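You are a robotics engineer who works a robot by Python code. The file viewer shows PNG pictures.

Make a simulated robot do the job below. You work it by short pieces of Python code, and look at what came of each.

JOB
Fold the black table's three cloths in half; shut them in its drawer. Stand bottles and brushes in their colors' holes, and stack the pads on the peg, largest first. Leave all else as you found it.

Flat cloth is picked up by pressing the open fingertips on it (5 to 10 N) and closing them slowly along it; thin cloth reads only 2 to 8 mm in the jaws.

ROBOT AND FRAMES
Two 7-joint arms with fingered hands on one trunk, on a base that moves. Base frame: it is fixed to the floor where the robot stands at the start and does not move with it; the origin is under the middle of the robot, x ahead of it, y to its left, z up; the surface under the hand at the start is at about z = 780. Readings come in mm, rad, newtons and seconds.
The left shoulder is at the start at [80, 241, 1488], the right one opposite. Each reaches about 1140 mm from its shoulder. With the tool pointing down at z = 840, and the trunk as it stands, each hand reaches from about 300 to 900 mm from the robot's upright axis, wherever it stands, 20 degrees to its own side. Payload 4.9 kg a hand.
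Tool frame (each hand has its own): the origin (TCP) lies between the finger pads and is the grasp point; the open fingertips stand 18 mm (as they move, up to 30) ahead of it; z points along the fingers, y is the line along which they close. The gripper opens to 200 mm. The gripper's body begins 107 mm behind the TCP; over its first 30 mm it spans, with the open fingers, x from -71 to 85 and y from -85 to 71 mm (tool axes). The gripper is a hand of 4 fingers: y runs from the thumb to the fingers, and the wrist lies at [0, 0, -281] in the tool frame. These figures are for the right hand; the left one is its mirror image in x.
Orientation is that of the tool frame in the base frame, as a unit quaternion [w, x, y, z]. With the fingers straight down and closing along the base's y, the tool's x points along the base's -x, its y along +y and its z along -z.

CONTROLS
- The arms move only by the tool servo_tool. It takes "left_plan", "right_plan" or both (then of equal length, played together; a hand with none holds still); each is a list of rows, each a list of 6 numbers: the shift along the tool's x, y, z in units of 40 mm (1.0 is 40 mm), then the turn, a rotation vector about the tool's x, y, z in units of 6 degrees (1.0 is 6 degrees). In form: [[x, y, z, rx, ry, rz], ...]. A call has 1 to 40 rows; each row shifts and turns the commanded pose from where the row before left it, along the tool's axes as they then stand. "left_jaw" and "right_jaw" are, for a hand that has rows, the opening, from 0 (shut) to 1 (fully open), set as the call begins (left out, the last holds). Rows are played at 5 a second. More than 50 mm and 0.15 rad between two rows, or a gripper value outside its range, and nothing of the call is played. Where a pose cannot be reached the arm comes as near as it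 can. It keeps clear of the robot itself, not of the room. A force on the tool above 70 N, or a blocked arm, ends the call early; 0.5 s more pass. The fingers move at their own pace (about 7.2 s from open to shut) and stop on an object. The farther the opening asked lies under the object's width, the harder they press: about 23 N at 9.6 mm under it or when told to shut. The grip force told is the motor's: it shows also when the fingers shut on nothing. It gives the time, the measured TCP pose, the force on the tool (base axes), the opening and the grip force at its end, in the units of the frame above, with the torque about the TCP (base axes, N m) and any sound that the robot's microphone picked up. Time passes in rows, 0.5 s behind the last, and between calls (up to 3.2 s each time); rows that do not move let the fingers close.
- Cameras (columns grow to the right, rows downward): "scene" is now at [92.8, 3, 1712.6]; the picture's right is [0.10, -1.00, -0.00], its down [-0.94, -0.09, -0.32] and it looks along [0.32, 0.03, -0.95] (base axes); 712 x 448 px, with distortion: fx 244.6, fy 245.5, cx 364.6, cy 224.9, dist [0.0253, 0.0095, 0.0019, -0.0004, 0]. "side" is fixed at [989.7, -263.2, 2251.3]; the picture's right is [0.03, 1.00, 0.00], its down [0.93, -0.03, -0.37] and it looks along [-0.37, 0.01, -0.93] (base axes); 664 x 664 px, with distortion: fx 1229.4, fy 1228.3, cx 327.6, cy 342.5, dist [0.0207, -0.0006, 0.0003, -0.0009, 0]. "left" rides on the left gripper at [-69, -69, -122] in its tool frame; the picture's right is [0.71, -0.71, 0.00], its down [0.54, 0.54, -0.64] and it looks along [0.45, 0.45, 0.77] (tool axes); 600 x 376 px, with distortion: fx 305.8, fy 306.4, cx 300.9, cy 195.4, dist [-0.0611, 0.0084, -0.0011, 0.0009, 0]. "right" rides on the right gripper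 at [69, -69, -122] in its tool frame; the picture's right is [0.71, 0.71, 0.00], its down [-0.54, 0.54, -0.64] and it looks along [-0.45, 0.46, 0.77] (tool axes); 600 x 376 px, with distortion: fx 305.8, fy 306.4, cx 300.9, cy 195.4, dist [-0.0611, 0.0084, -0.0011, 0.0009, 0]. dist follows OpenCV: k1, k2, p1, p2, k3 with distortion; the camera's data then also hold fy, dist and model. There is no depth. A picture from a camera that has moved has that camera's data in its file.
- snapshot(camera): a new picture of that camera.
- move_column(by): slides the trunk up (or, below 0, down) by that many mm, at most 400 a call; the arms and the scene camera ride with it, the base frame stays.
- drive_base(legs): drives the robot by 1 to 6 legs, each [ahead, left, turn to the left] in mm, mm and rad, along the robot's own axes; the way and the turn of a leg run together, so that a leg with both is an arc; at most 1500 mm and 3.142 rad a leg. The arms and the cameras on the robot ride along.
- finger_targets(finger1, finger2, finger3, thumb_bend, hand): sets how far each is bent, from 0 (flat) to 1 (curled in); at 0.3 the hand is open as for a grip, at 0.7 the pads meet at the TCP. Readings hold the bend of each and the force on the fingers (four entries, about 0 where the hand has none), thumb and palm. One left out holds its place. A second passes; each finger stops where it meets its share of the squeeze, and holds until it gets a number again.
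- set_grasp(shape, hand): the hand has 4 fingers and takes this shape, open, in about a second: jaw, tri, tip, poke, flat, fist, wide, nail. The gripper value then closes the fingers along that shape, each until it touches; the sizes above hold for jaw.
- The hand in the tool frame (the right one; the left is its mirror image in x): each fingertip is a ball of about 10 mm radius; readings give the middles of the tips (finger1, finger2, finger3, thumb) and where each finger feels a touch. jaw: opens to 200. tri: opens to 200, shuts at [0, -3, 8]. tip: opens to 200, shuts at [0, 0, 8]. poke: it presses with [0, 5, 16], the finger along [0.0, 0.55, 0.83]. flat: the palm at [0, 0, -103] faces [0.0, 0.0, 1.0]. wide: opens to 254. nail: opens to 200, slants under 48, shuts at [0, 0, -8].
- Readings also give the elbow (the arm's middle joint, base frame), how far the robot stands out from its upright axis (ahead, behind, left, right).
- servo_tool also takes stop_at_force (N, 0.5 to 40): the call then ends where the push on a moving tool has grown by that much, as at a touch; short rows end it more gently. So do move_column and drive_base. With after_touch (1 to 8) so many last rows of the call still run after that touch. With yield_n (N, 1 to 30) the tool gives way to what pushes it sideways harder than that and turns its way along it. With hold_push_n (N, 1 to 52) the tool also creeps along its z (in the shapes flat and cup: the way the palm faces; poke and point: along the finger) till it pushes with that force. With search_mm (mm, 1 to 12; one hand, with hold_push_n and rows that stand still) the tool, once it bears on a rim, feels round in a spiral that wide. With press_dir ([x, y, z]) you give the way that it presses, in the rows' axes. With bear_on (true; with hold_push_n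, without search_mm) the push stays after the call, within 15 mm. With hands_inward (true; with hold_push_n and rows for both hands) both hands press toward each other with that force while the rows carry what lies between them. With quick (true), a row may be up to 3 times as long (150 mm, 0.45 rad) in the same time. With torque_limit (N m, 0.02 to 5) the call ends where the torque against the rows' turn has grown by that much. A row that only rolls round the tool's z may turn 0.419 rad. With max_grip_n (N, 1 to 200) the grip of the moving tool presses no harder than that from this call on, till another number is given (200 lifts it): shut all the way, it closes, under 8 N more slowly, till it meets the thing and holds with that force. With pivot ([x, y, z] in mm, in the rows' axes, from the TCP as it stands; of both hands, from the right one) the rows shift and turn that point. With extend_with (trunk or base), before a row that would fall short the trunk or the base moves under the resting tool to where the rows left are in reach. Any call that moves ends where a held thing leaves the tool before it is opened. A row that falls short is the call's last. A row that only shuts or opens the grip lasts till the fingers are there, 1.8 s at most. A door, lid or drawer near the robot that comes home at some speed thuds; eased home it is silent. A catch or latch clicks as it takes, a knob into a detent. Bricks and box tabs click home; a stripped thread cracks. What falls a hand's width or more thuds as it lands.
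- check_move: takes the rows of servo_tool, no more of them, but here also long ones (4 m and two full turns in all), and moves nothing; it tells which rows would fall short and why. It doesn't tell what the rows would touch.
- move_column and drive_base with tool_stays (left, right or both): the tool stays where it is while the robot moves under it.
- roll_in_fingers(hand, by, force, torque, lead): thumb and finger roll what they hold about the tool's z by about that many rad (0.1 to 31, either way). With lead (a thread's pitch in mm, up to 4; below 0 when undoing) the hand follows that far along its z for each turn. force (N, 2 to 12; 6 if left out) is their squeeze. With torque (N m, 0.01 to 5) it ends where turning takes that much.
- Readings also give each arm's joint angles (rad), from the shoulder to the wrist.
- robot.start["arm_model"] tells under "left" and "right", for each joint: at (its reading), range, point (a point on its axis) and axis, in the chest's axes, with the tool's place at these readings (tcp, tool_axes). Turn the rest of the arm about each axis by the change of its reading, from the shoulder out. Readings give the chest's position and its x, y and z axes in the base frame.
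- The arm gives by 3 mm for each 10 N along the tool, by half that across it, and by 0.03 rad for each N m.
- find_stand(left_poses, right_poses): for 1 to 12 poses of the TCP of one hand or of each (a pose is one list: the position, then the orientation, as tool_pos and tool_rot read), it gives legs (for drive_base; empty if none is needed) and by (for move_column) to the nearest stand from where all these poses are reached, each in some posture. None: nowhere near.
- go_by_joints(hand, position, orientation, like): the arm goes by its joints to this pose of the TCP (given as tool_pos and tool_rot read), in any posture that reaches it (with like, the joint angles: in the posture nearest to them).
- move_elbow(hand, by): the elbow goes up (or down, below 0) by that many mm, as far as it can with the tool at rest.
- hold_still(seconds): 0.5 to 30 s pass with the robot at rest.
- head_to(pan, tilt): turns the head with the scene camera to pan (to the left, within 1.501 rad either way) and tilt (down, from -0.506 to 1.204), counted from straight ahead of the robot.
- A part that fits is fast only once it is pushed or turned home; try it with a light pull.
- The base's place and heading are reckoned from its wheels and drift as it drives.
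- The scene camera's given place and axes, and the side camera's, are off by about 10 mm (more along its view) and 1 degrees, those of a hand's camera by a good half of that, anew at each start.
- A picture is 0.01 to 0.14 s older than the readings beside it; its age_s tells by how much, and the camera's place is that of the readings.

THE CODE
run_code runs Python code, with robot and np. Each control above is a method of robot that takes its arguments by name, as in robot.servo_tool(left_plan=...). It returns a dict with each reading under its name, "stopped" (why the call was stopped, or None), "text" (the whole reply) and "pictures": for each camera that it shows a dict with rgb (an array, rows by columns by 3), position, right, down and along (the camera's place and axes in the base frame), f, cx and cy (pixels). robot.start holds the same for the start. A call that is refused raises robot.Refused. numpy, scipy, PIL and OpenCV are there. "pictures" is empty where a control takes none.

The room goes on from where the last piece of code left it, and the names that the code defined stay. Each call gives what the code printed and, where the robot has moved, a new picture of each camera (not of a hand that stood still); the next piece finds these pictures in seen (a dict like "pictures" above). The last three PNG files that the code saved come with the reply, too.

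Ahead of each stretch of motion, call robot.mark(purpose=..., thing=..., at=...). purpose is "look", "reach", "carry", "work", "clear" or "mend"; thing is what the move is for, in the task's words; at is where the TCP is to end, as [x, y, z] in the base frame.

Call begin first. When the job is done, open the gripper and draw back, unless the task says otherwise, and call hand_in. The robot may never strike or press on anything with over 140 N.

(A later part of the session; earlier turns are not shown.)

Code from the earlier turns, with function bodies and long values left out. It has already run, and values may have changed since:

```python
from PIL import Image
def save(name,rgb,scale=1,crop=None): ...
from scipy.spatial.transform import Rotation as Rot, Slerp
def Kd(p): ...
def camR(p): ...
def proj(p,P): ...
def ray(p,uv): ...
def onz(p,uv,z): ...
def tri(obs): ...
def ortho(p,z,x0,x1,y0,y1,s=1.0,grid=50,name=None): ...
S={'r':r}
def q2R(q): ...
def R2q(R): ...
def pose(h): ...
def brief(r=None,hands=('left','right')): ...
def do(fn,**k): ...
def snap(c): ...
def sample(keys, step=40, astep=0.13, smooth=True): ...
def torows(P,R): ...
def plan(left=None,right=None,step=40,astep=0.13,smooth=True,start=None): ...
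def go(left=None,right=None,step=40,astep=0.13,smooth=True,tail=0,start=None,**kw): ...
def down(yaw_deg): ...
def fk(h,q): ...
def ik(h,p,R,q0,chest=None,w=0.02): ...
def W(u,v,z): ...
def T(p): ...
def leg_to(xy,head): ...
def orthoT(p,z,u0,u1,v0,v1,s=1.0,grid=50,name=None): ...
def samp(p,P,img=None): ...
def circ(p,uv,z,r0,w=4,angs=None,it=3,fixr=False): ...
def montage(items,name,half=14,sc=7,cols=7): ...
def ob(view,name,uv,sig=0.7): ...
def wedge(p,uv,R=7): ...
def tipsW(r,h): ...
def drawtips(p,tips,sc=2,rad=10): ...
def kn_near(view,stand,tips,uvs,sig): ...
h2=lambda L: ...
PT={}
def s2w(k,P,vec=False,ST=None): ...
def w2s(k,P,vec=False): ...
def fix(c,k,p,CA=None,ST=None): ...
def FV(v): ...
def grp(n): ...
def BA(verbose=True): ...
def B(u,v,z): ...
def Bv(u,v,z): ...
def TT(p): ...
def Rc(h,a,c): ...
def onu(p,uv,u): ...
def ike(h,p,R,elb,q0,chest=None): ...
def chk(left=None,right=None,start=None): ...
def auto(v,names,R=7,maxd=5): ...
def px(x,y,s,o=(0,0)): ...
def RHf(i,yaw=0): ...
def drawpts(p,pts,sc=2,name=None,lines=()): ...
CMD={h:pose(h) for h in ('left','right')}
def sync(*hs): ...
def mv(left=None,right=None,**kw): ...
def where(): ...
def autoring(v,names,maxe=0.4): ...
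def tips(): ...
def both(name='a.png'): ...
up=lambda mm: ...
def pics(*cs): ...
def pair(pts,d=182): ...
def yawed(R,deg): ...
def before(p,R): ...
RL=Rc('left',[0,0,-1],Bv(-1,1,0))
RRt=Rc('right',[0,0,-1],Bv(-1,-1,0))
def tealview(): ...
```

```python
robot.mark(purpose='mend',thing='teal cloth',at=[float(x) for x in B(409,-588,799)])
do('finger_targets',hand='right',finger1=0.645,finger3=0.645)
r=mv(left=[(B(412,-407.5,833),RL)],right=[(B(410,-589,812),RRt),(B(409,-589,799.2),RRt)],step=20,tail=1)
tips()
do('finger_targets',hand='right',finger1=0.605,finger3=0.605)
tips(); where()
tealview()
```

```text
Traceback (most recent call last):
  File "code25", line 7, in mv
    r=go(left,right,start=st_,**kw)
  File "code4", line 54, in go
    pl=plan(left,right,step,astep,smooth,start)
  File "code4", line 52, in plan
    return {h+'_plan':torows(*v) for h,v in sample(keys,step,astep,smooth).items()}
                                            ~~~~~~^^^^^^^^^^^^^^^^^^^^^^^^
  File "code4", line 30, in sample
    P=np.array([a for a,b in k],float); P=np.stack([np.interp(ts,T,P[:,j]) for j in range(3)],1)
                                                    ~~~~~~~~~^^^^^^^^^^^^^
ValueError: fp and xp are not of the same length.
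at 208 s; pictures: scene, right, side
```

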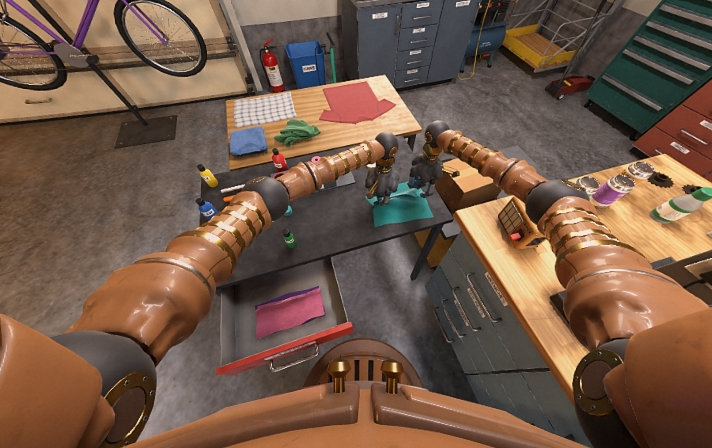

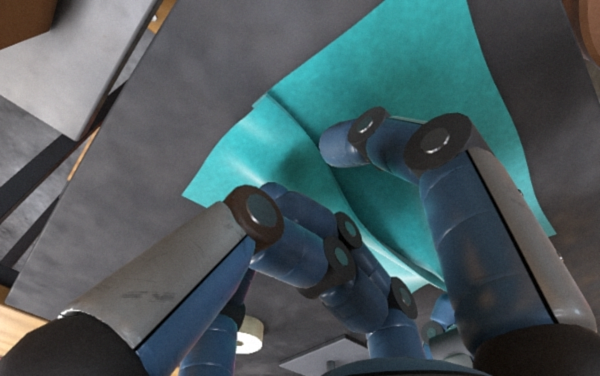

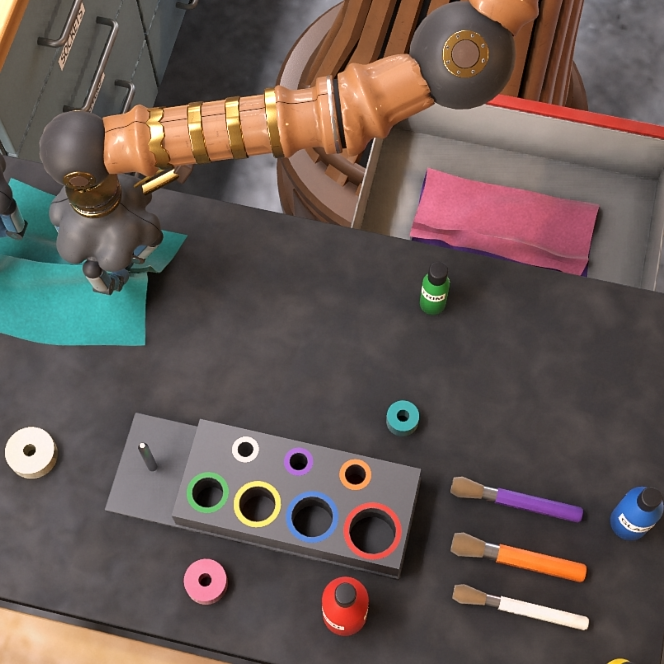

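```python
tips()
r=mv(left=[(B(412,-407.5,836),RL),(B(412,-407.5,833),RL)],right=[(B(410,-589,812),RRt),(B(409,-589,799.0),RRt)],step=20,tail=1)
tips()
do('finger_targets',hand='right',finger1=0.605,finger3=0.605)
tips(); where()
tealview()
```

```text
left [0.69, 0.86, 0.7, 1.0] [-10.5, -0.3, 9.0] [8.2, -0.2, 7.1] z 840.7 Fz -2.2 grip 0.2 [0.0, 0.0, 0.1, 0.1, 0.1, 0.1]
  right [0.64, 0.87, 0.64, 1.0] [23.3, -0.5, 7.8] [-25.3, -0.6, 7.6] z 840.2 Fz -0.3 grip 0.1 [0.0, 0.0, 0.0, 0.1, 0.0, 0.0]
  left [0.69, 0.87, 0.7, 1.0] [-10.5, -0.3, 9.0] [8.2, -0.2, 7.1] z 833.7 Fz 0.7 grip 0.0 [0.0, 0.1, 0.1, 0.0, 0.0, 0.1]
  right [0.64, 0.86, 0.64, 1.0] [23.3, -0.5, 7.8] [-25.3, -0.6, 7.6] z 799.8 Fz 4.2 grip 0.0 [0.1, 0.0, 0.0, 0.0, 0.0, 0.1]
  left [0.69, 0.86, 0.7, 1.0] [-10.5, -0.3, 9.0] [8.2, -0.2, 7.1] z 833.8 Fz 0.6 grip 0.0 [0.0, 0.0, 0.1, 0.0, 0.0, 0.0]
  right [0.61, 0.86, 0.61, 1.0] [32.9, 0.7, 7.6] [-34.0, -0.3, 8.0] z 799.8 Fz 3.7 grip 0.0 [0.0, 0.0, 0.0, 0.1, 0.0, 0.0]
t 211.1 stopped: None chest z 1409.8
  left at [ 412.2 -407.2  833.8] cmd [ 412.  -407.5  833. ] rot err 0.4 F [ 0.8 -0.5  0.6] open 59.2 grip 0.0 ff [0.0, 0.0, 0.1, 0.0, 0.0, 0.0]
      q [0.099, 1.025, -1.358, 1.042, 0.988, -1.459, -0.333] elbow [ 237.7  -30.7 1185. ]
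  right at [ 409.  -588.6  799.8] cmd [ 409. -589.  799.] rot err 0.0 F [-0.3 -0.2  3.7] open 64.7 grip 0.0 ff [0.0, 0.0, 0.0, 0.1, 0.0, 0.0]
      q [0.534, 1.084, -1.564, 1.023, 1.138, -1.325, -1.351] elbow [   7.7 -634.4 1201. ]
at 211 s; pictures: scene, right, left, side, a.png, b.png
```

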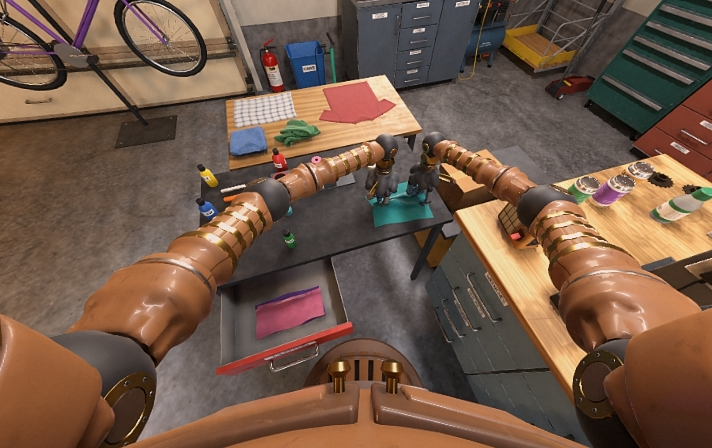

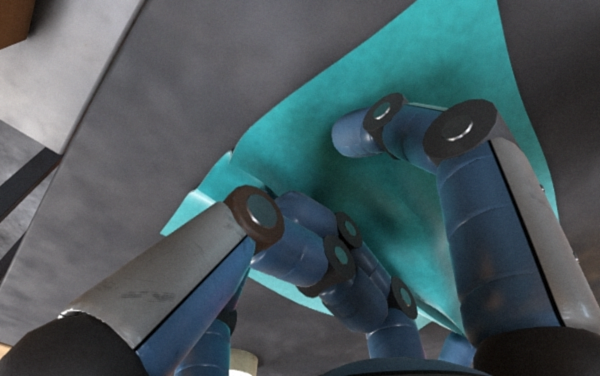

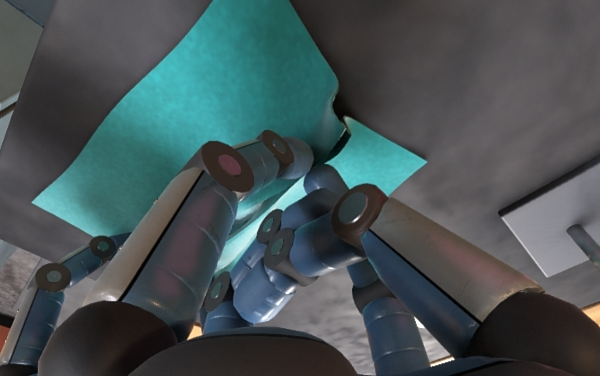

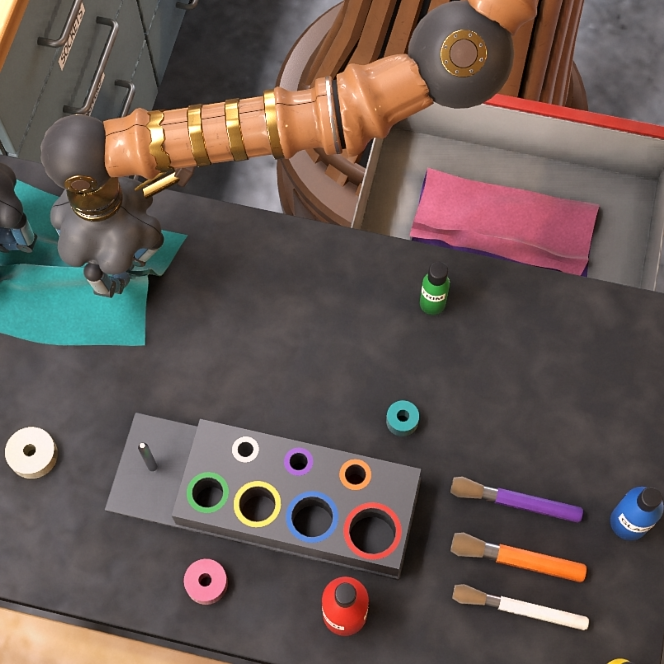

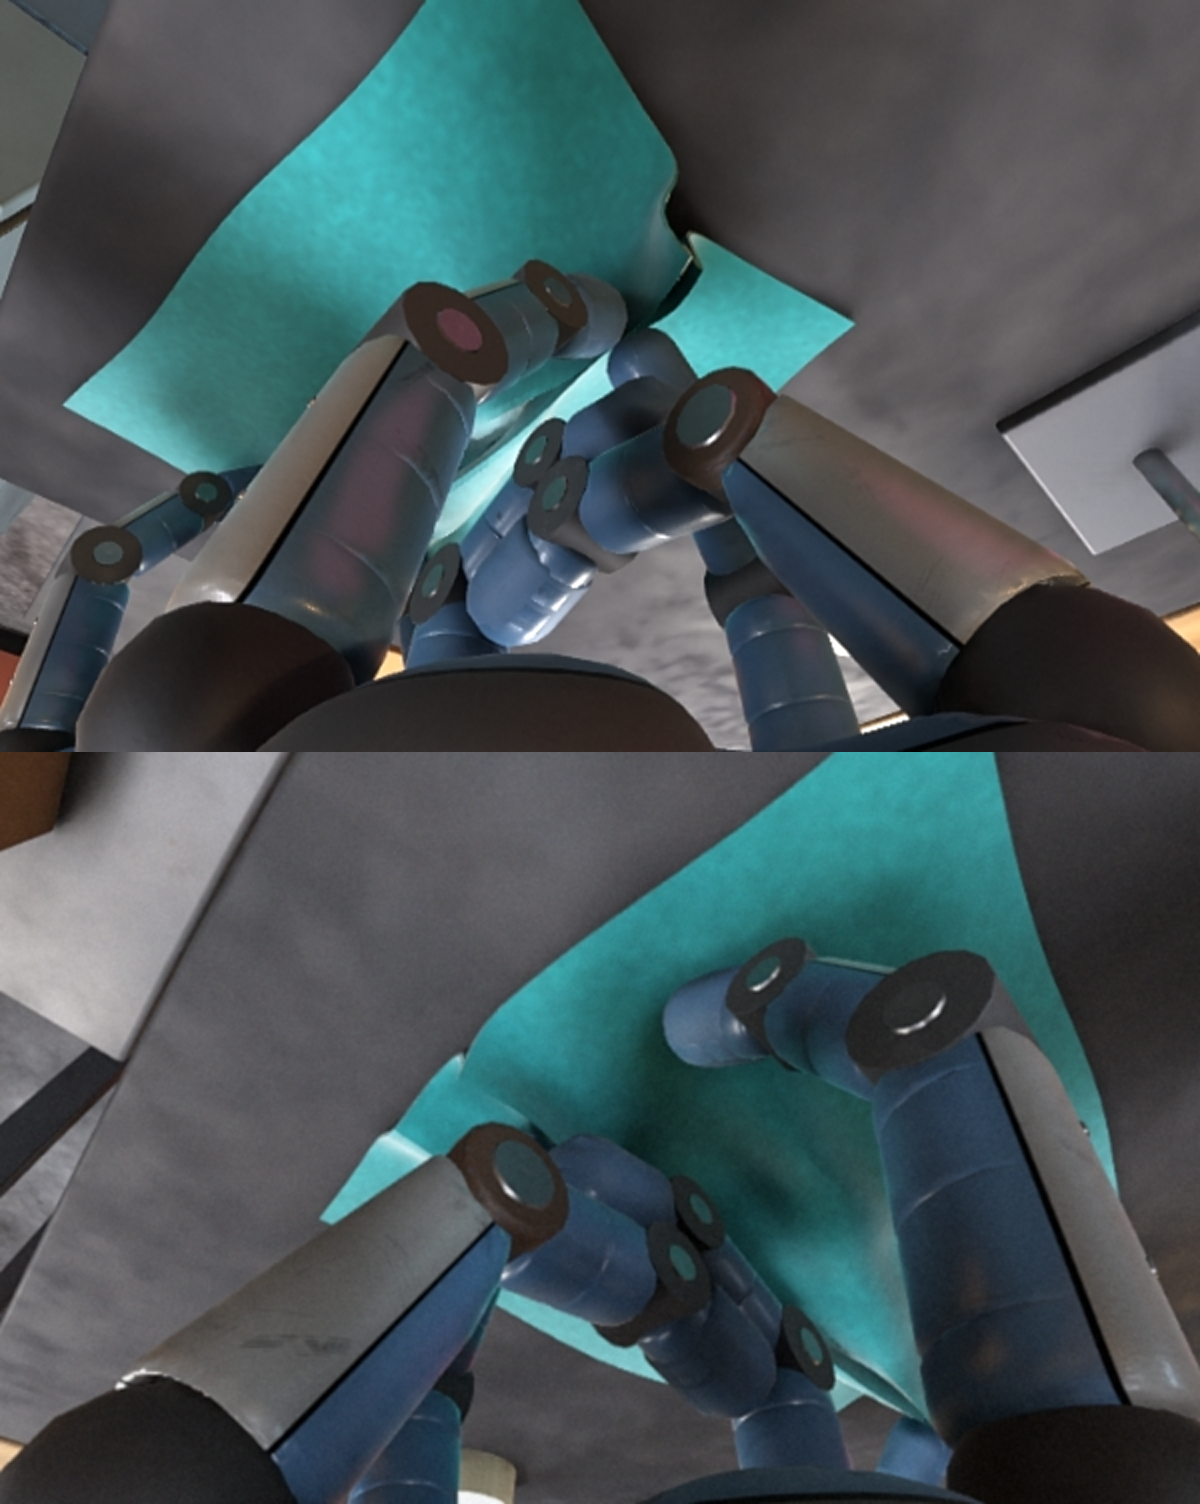

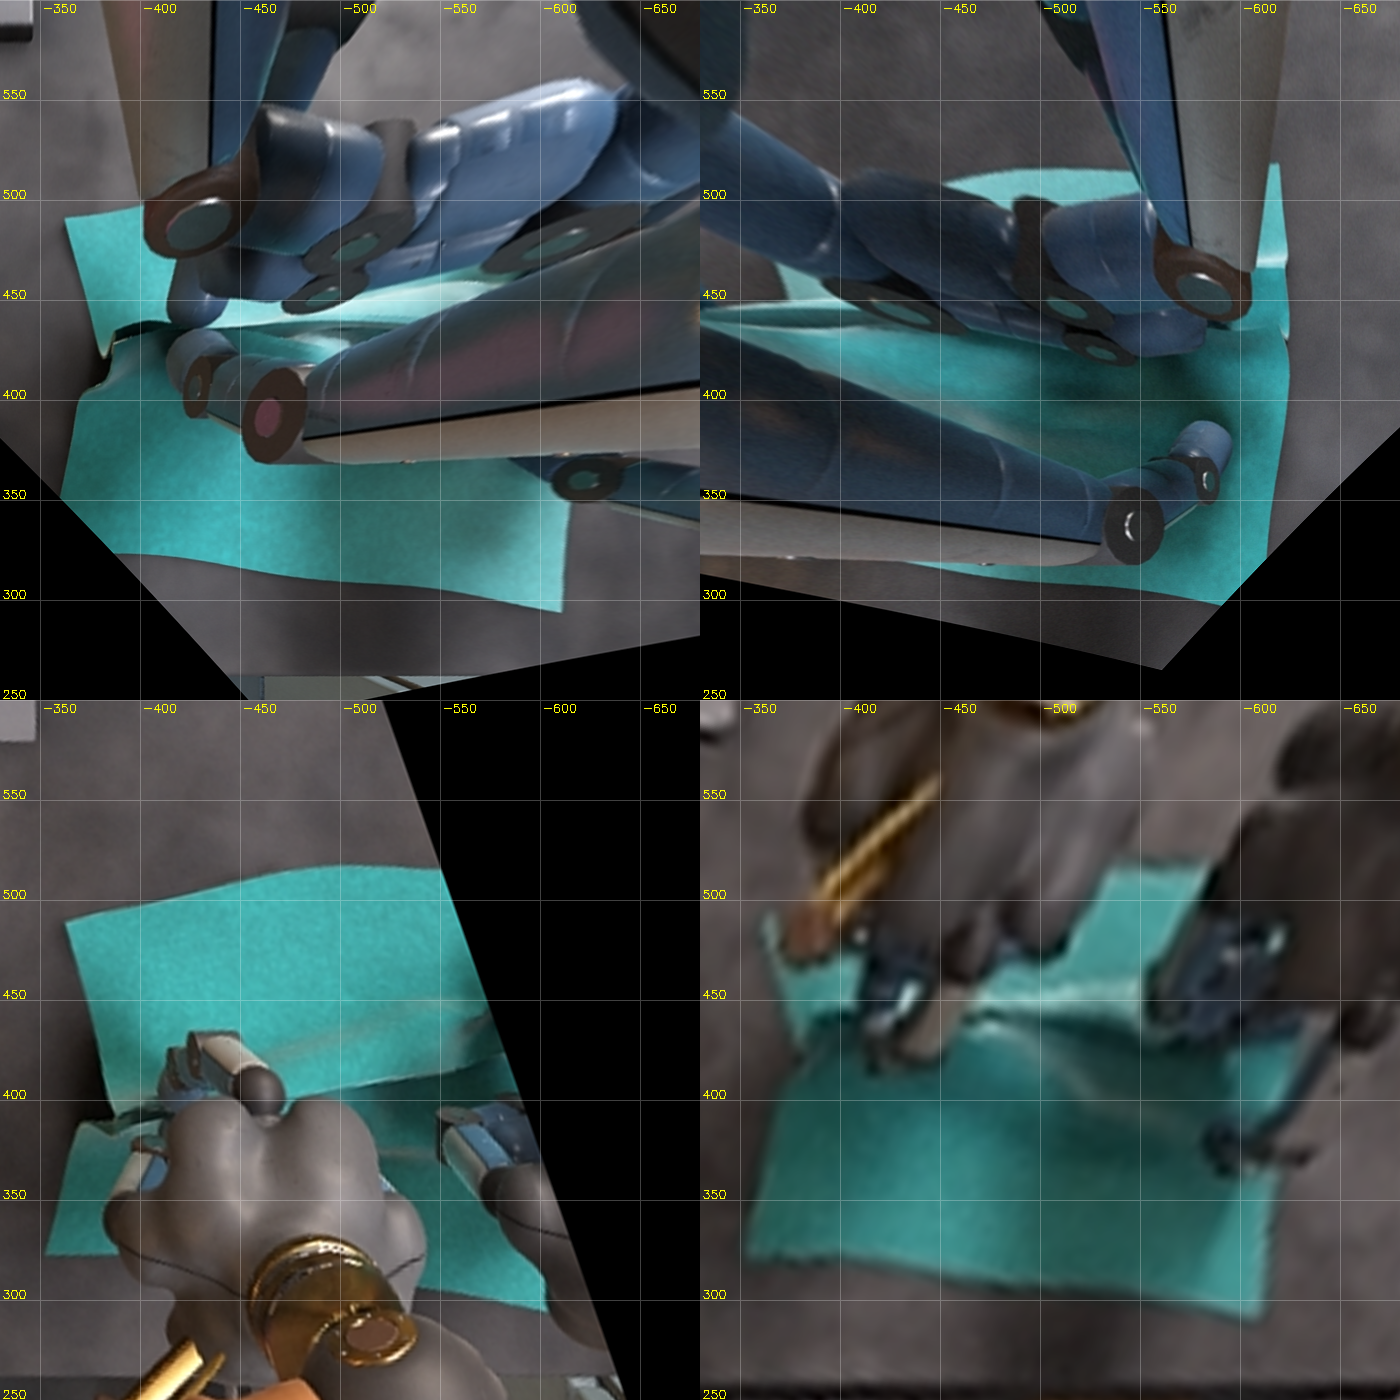

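```python
robot.mark(purpose='work',thing='teal cloth',at=[float(x) for x in B(409,-589,799)])
do('finger_targets',hand='right',finger1=0.725)
tips()
p_=snap('right'); save('a.png',p_['rgb'],4,(120,60,420,300))
r_,l_,sd_=pics('right','left','side')
Image.fromarray(np.hstack([orthoT(r_,783,250,600,-680,-330,2),orthoT(sd_,783,250,600,-680,-330,2)])).save('b.png')
```

```text
left [0.69, 0.87, 0.7, 1.0] [-10.5, -0.3, 9.0] [8.2, -0.2, 7.1] z 834.2 Fz 0.9 grip 0.1 [0.0, 0.0, 0.0, 0.0, 0.1, 0.0]
  right [0.61, 0.86, 0.6, 1.0] [28.9, 1.6, 13.1] [-34.0, -0.3, 8.0] z 804.2 Fz 12.4 grip 0.1 [0.2, 0.0, 0.1, 0.0, 0.1, 0.1]
at 212 s; pictures: scene, right, side, a.png, b.png
```

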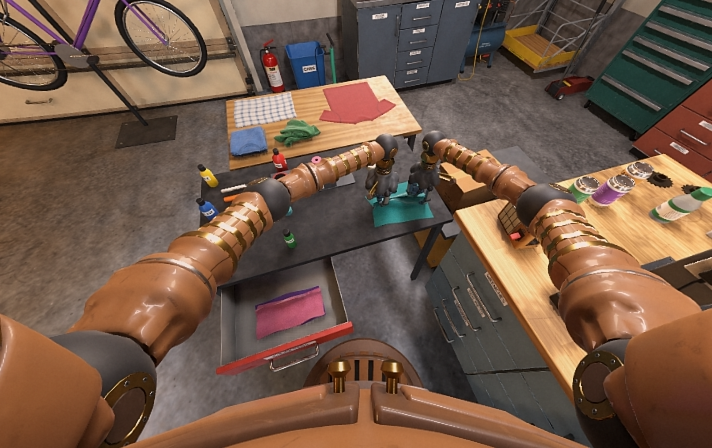

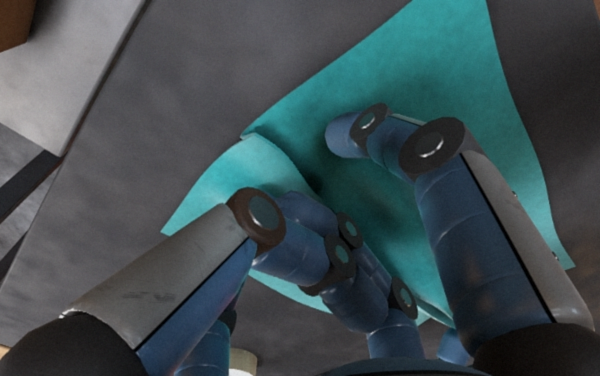

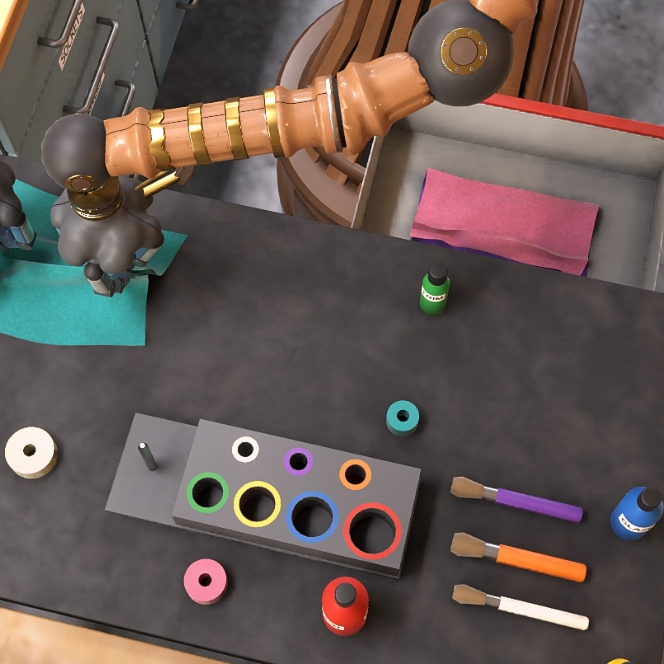

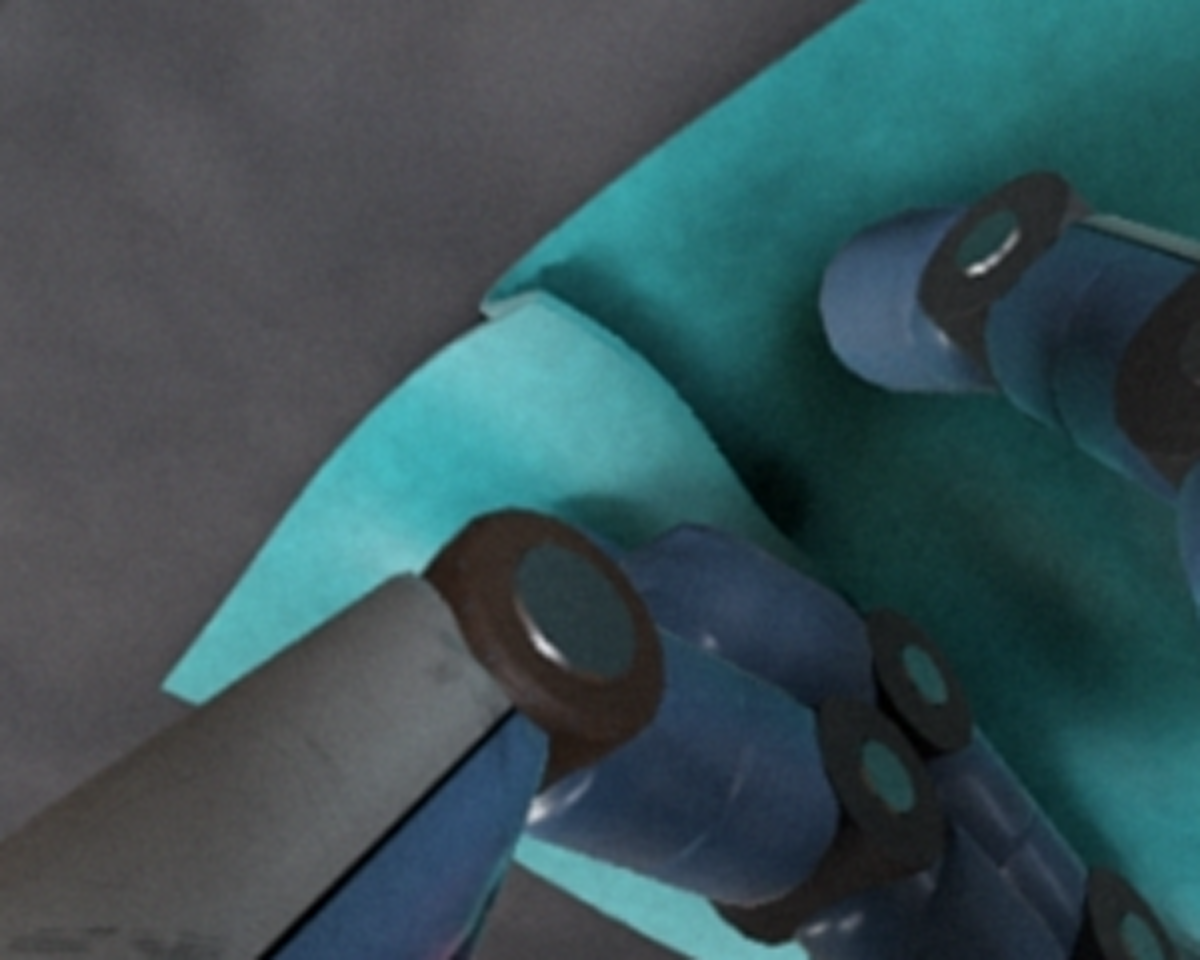

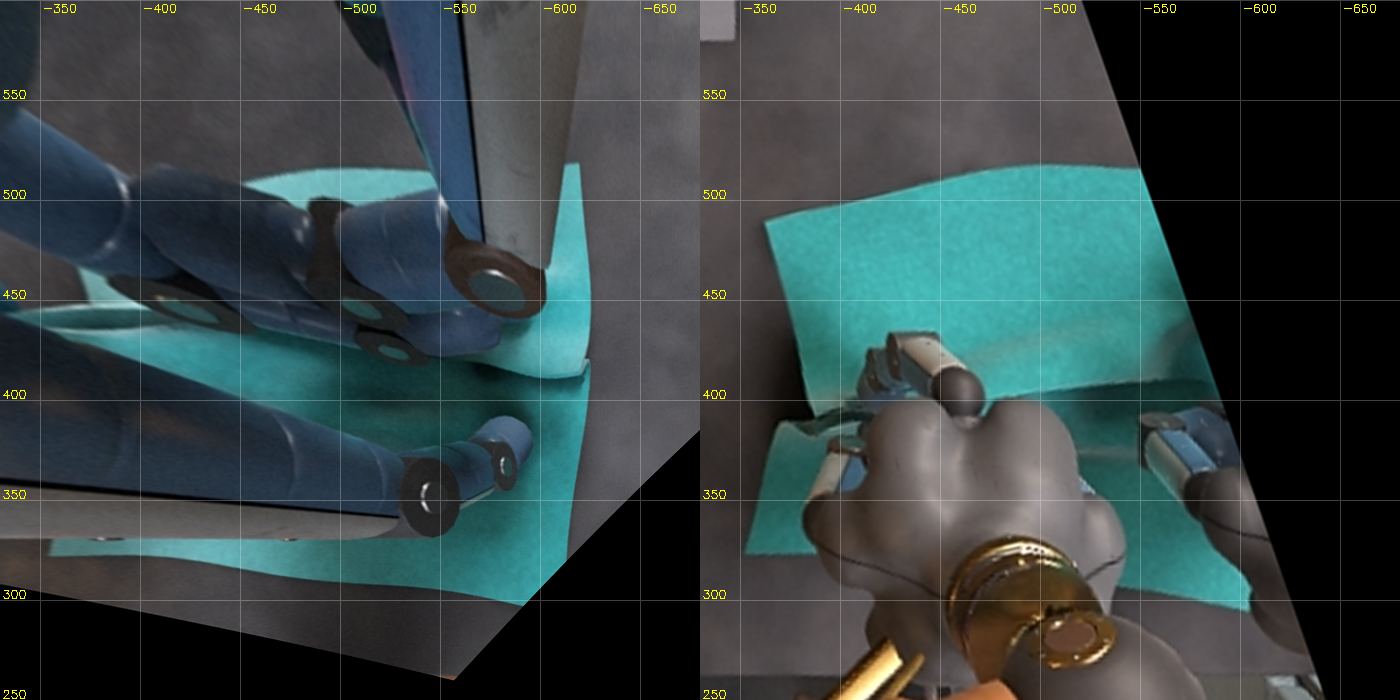

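```python
print({k:np.round(T(v),1) for k,v in PT.items() if 'teal' in k or k.startswith('t_')})
def rolled(R,deg): return Rot.from_rotvec(np.array(Bv(1,0,0))*np.radians(deg))*R
L_=[(B(414,-407.5,845),rolled(RL,-6)),(B(416,-408,870),rolled(RL,-22))]
R_=[(B(410,-589,812),RRt),(B(414,-585,835),RRt)]
print(chk(left=L_,right=R_,start=dict(CMD)))
```

```text
{}
every row is in reach
left fingertips at the last pose, as now bent (base frame): [[280.0, -501.0, 863.0], [296.0, -482.0, 898.0], [299.0, -506.0, 865.0], [288.0, -512.0, 936.0]]
right fingertips at the last pose, as now bent (base frame): [[215.0, -662.0, 822.0], [240.0, -678.0, 866.0], [276.0, -680.0, 827.0], [252.0, -637.0, 891.0]]
at 212 s; pictures: scene, side
```

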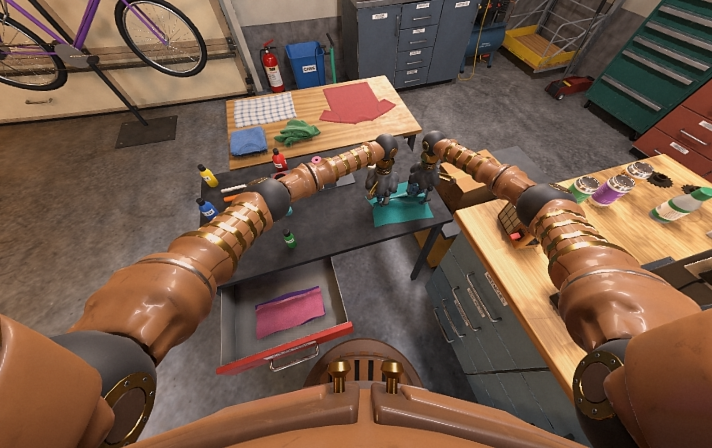

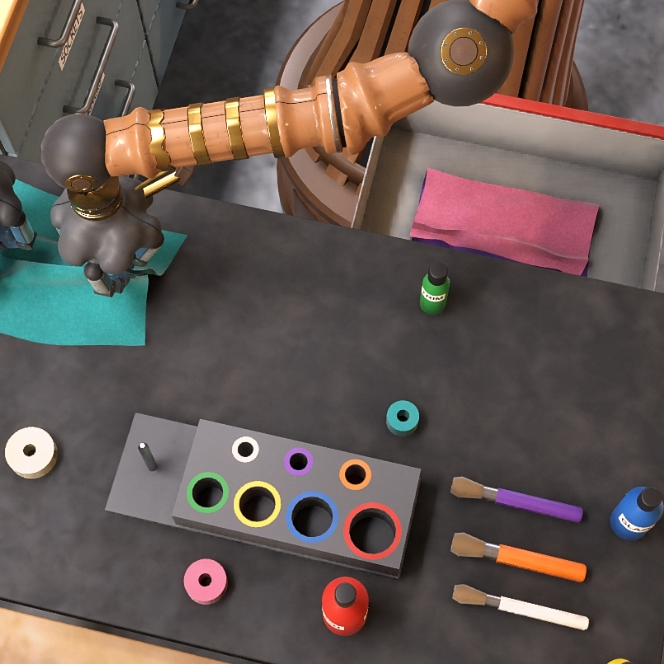

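```python
robot.mark(purpose='mend',thing='teal cloth',at=[float(x) for x in B(416,-408,870)])
do('finger_targets',hand='right',finger1=0.605)
R_=[(B(409,-589,808),RRt),(B(412,-586,815),RRt)]
r=mv(left=L_,right=R_,step=15,astep=0.1)
tips(); where()
tealview()
```

```text
left [0.69, 0.87, 0.7, 1.0] [-11.5, 0.3, 7.6] [8.2, -0.2, 7.1] z 870.9 Fz -2.4 grip 0.1 [0.1, 0.0, 0.1, 0.0, 0.0, 0.0]
  right [0.6, 0.86, 0.6, 1.0] [33.7, -0.5, 7.9] [-35.7, 0.5, 8.0] z 815.9 Fz -0.8 grip 0.2 [0.1, 0.0, 0.1, 0.1, 0.1, 0.0]
t 215.2 stopped: None chest z 1409.5
  left at [ 416.1 -407.4  870.9] cmd [ 416. -408.  870.] rot err 0.4 F [ 0.4  0.3 -2.4] open 59.2 grip 0.1 ff [0.1, 0.0, 0.1, 0.0, 0.0, 0.0]
      q [0.377, 0.897, -1.321, 1.358, 0.998, -1.264, -0.398] elbow [ 226.8   73.1 1139. ]
  right at [ 412.4 -585.7  815.9] cmd [ 412. -586.  815.] rot err 0.1 F [-1.8 -0.4 -0.8] open 65.5 grip 0.2 ff [0.1, 0.0, 0.1, 0.1, 0.1, 0.0]
      q [0.538, 1.098, -1.553, 1.047, 1.141, -1.351, -1.337] elbow [   8.8 -638.3 1206. ]
at 215 s; pictures: scene, right, left, side, a.png, b.png
```

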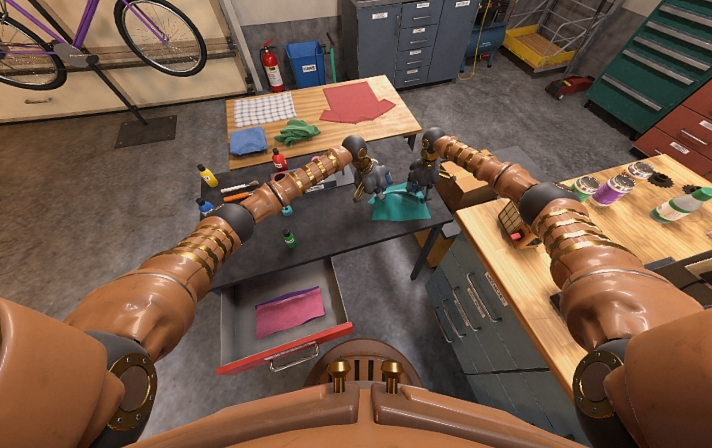

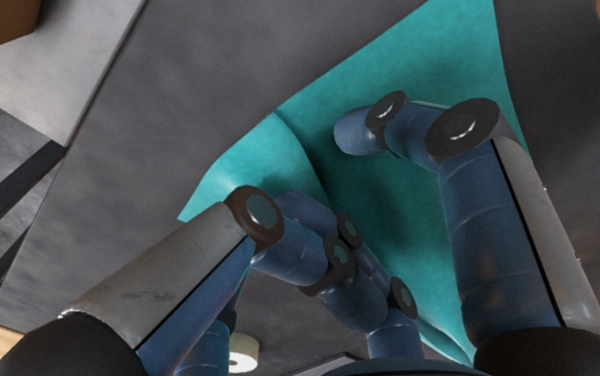

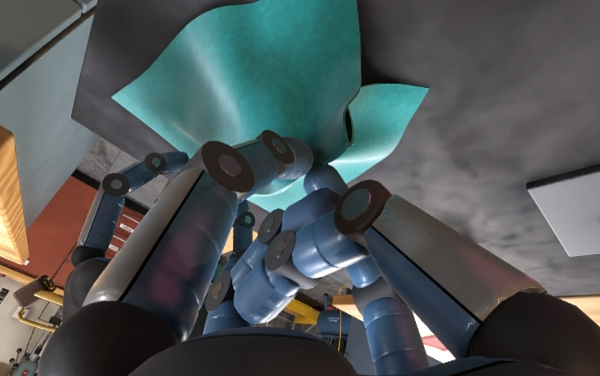

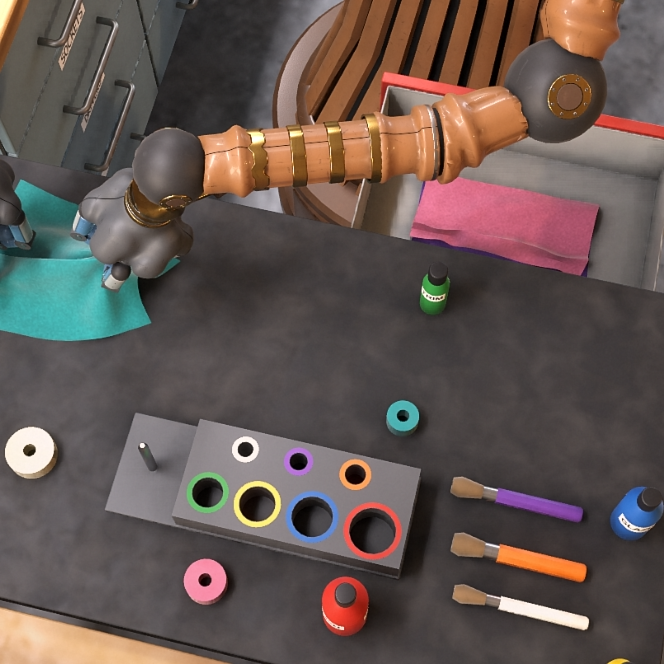

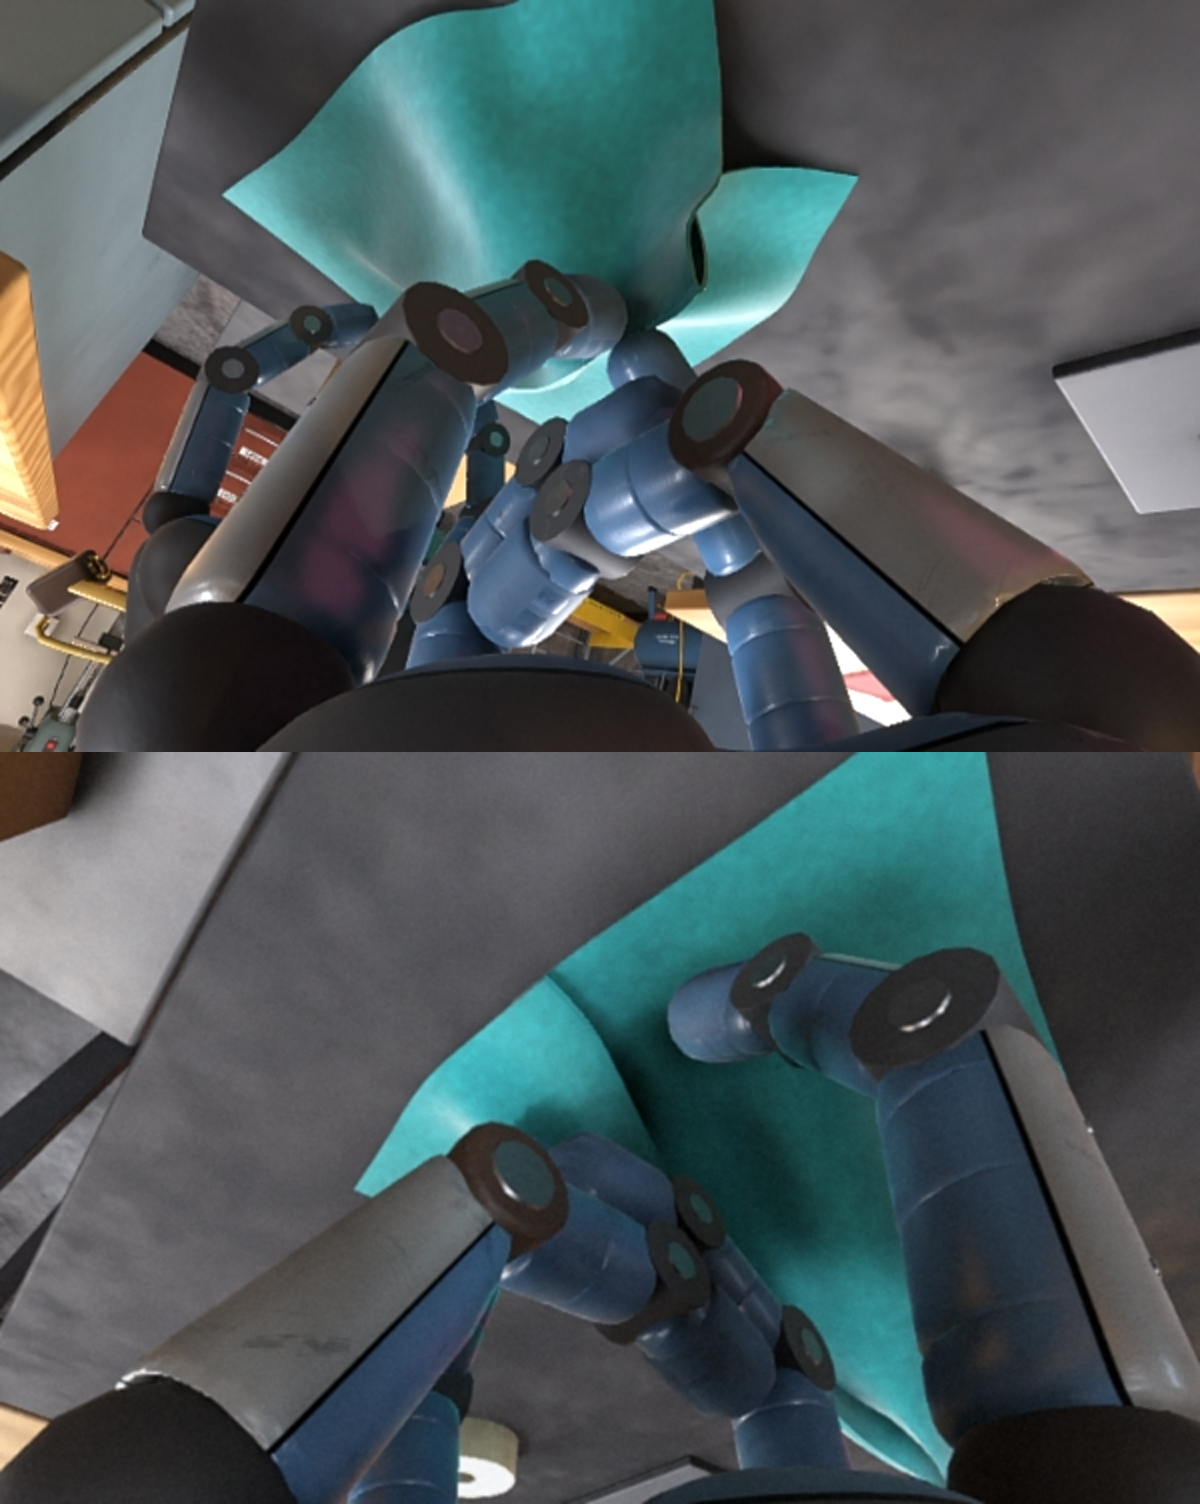

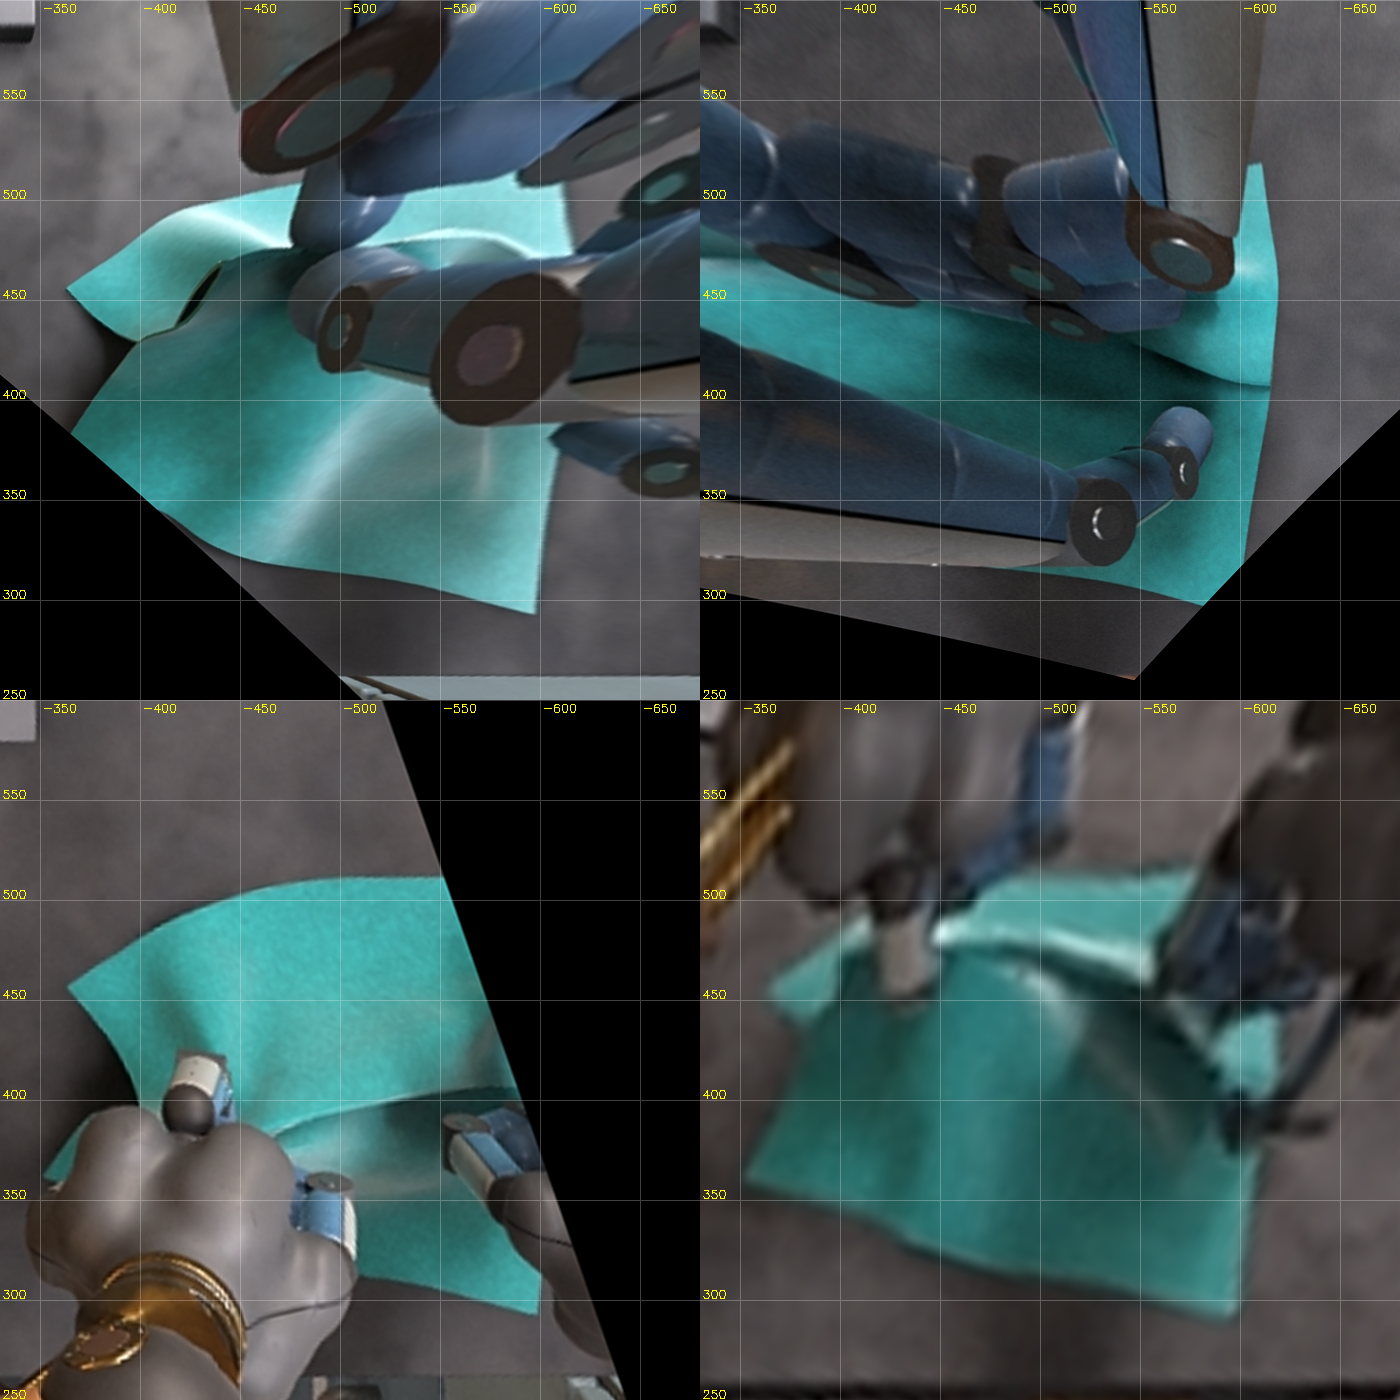

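```python
sd_,l_,r_,sc_=pics('side','left','right','scene')
def crest(camA,zA,ptsA,camB,zB,ptsB):
    cA=T(camA['position']); cB=T(camB['position']); ptsB=np.array(ptsB,float); o=np.argsort(ptsB[:,1])
    for u,v in ptsA:
        best=None
        for z in np.arange(781,900,0.5):
            p=cA+(np.array([u,v,zA])-cA)*(z-cA[2])/(zA-cA[2])
            q=cB+(p-cB)*(zB-cB[2])/(p[2]-cB[2])
            if not ptsB[:,1].min()<=q[1]<=ptsB[:,1].max(): continue
            e=abs(q[0]-np.interp(q[1],ptsB[o,1],ptsB[o,0]))
            if best is None or e<best[0]: best=(e,p)
        if best: print(np.round(best[1],1),round(best[0],1))
A_=[(383,-470),(394,-500),(399,-525),(403,-550),(405,-570),(406,-588)]
crest(sd_,782,A_,sc_,782,[(478,-450),(467,-500),(456,-525),(442,-550),(422,-575),(408,-600)])
print()
crest(sd_,782,A_,r_,783,[(407,-615),(410,-590),(419,-570),(427,-550),(436,-520),(452,-430),(470,-330)])
Image.fromarray(np.hstack([orthoT(r_,783,330,500,-640,-470,4),orthoT(sd_,782,330,500,-640,-470,4)])).save('b.png')
save('a.png',sc_['rgb'],8,(345,130,455,240))
```

```text
[ 415.7 -444.4  859. ] 0.3
[ 419.9 -478.1  844. ] 0.2
[ 419.1 -507.1  830.5] 0.1
[ 416.6 -537.2  815. ] 0.0
[ 412.4 -562.8  800. ] 0.1
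[ 409.1 -584.9  789.5] 0.2

[ 408.1 -450.4  841. ] 24.7
[ 418.6 -479.2  841. ] 0.3
[ 418.5 -507.6  829. ] 0.0
[ 418.  -535.9  818.5] 0.1
[ 415.9 -559.4  808.5] 0.1
[ 410.7 -583.3  793.5] 0.1
at 215 s; pictures: b.png, a.png
```

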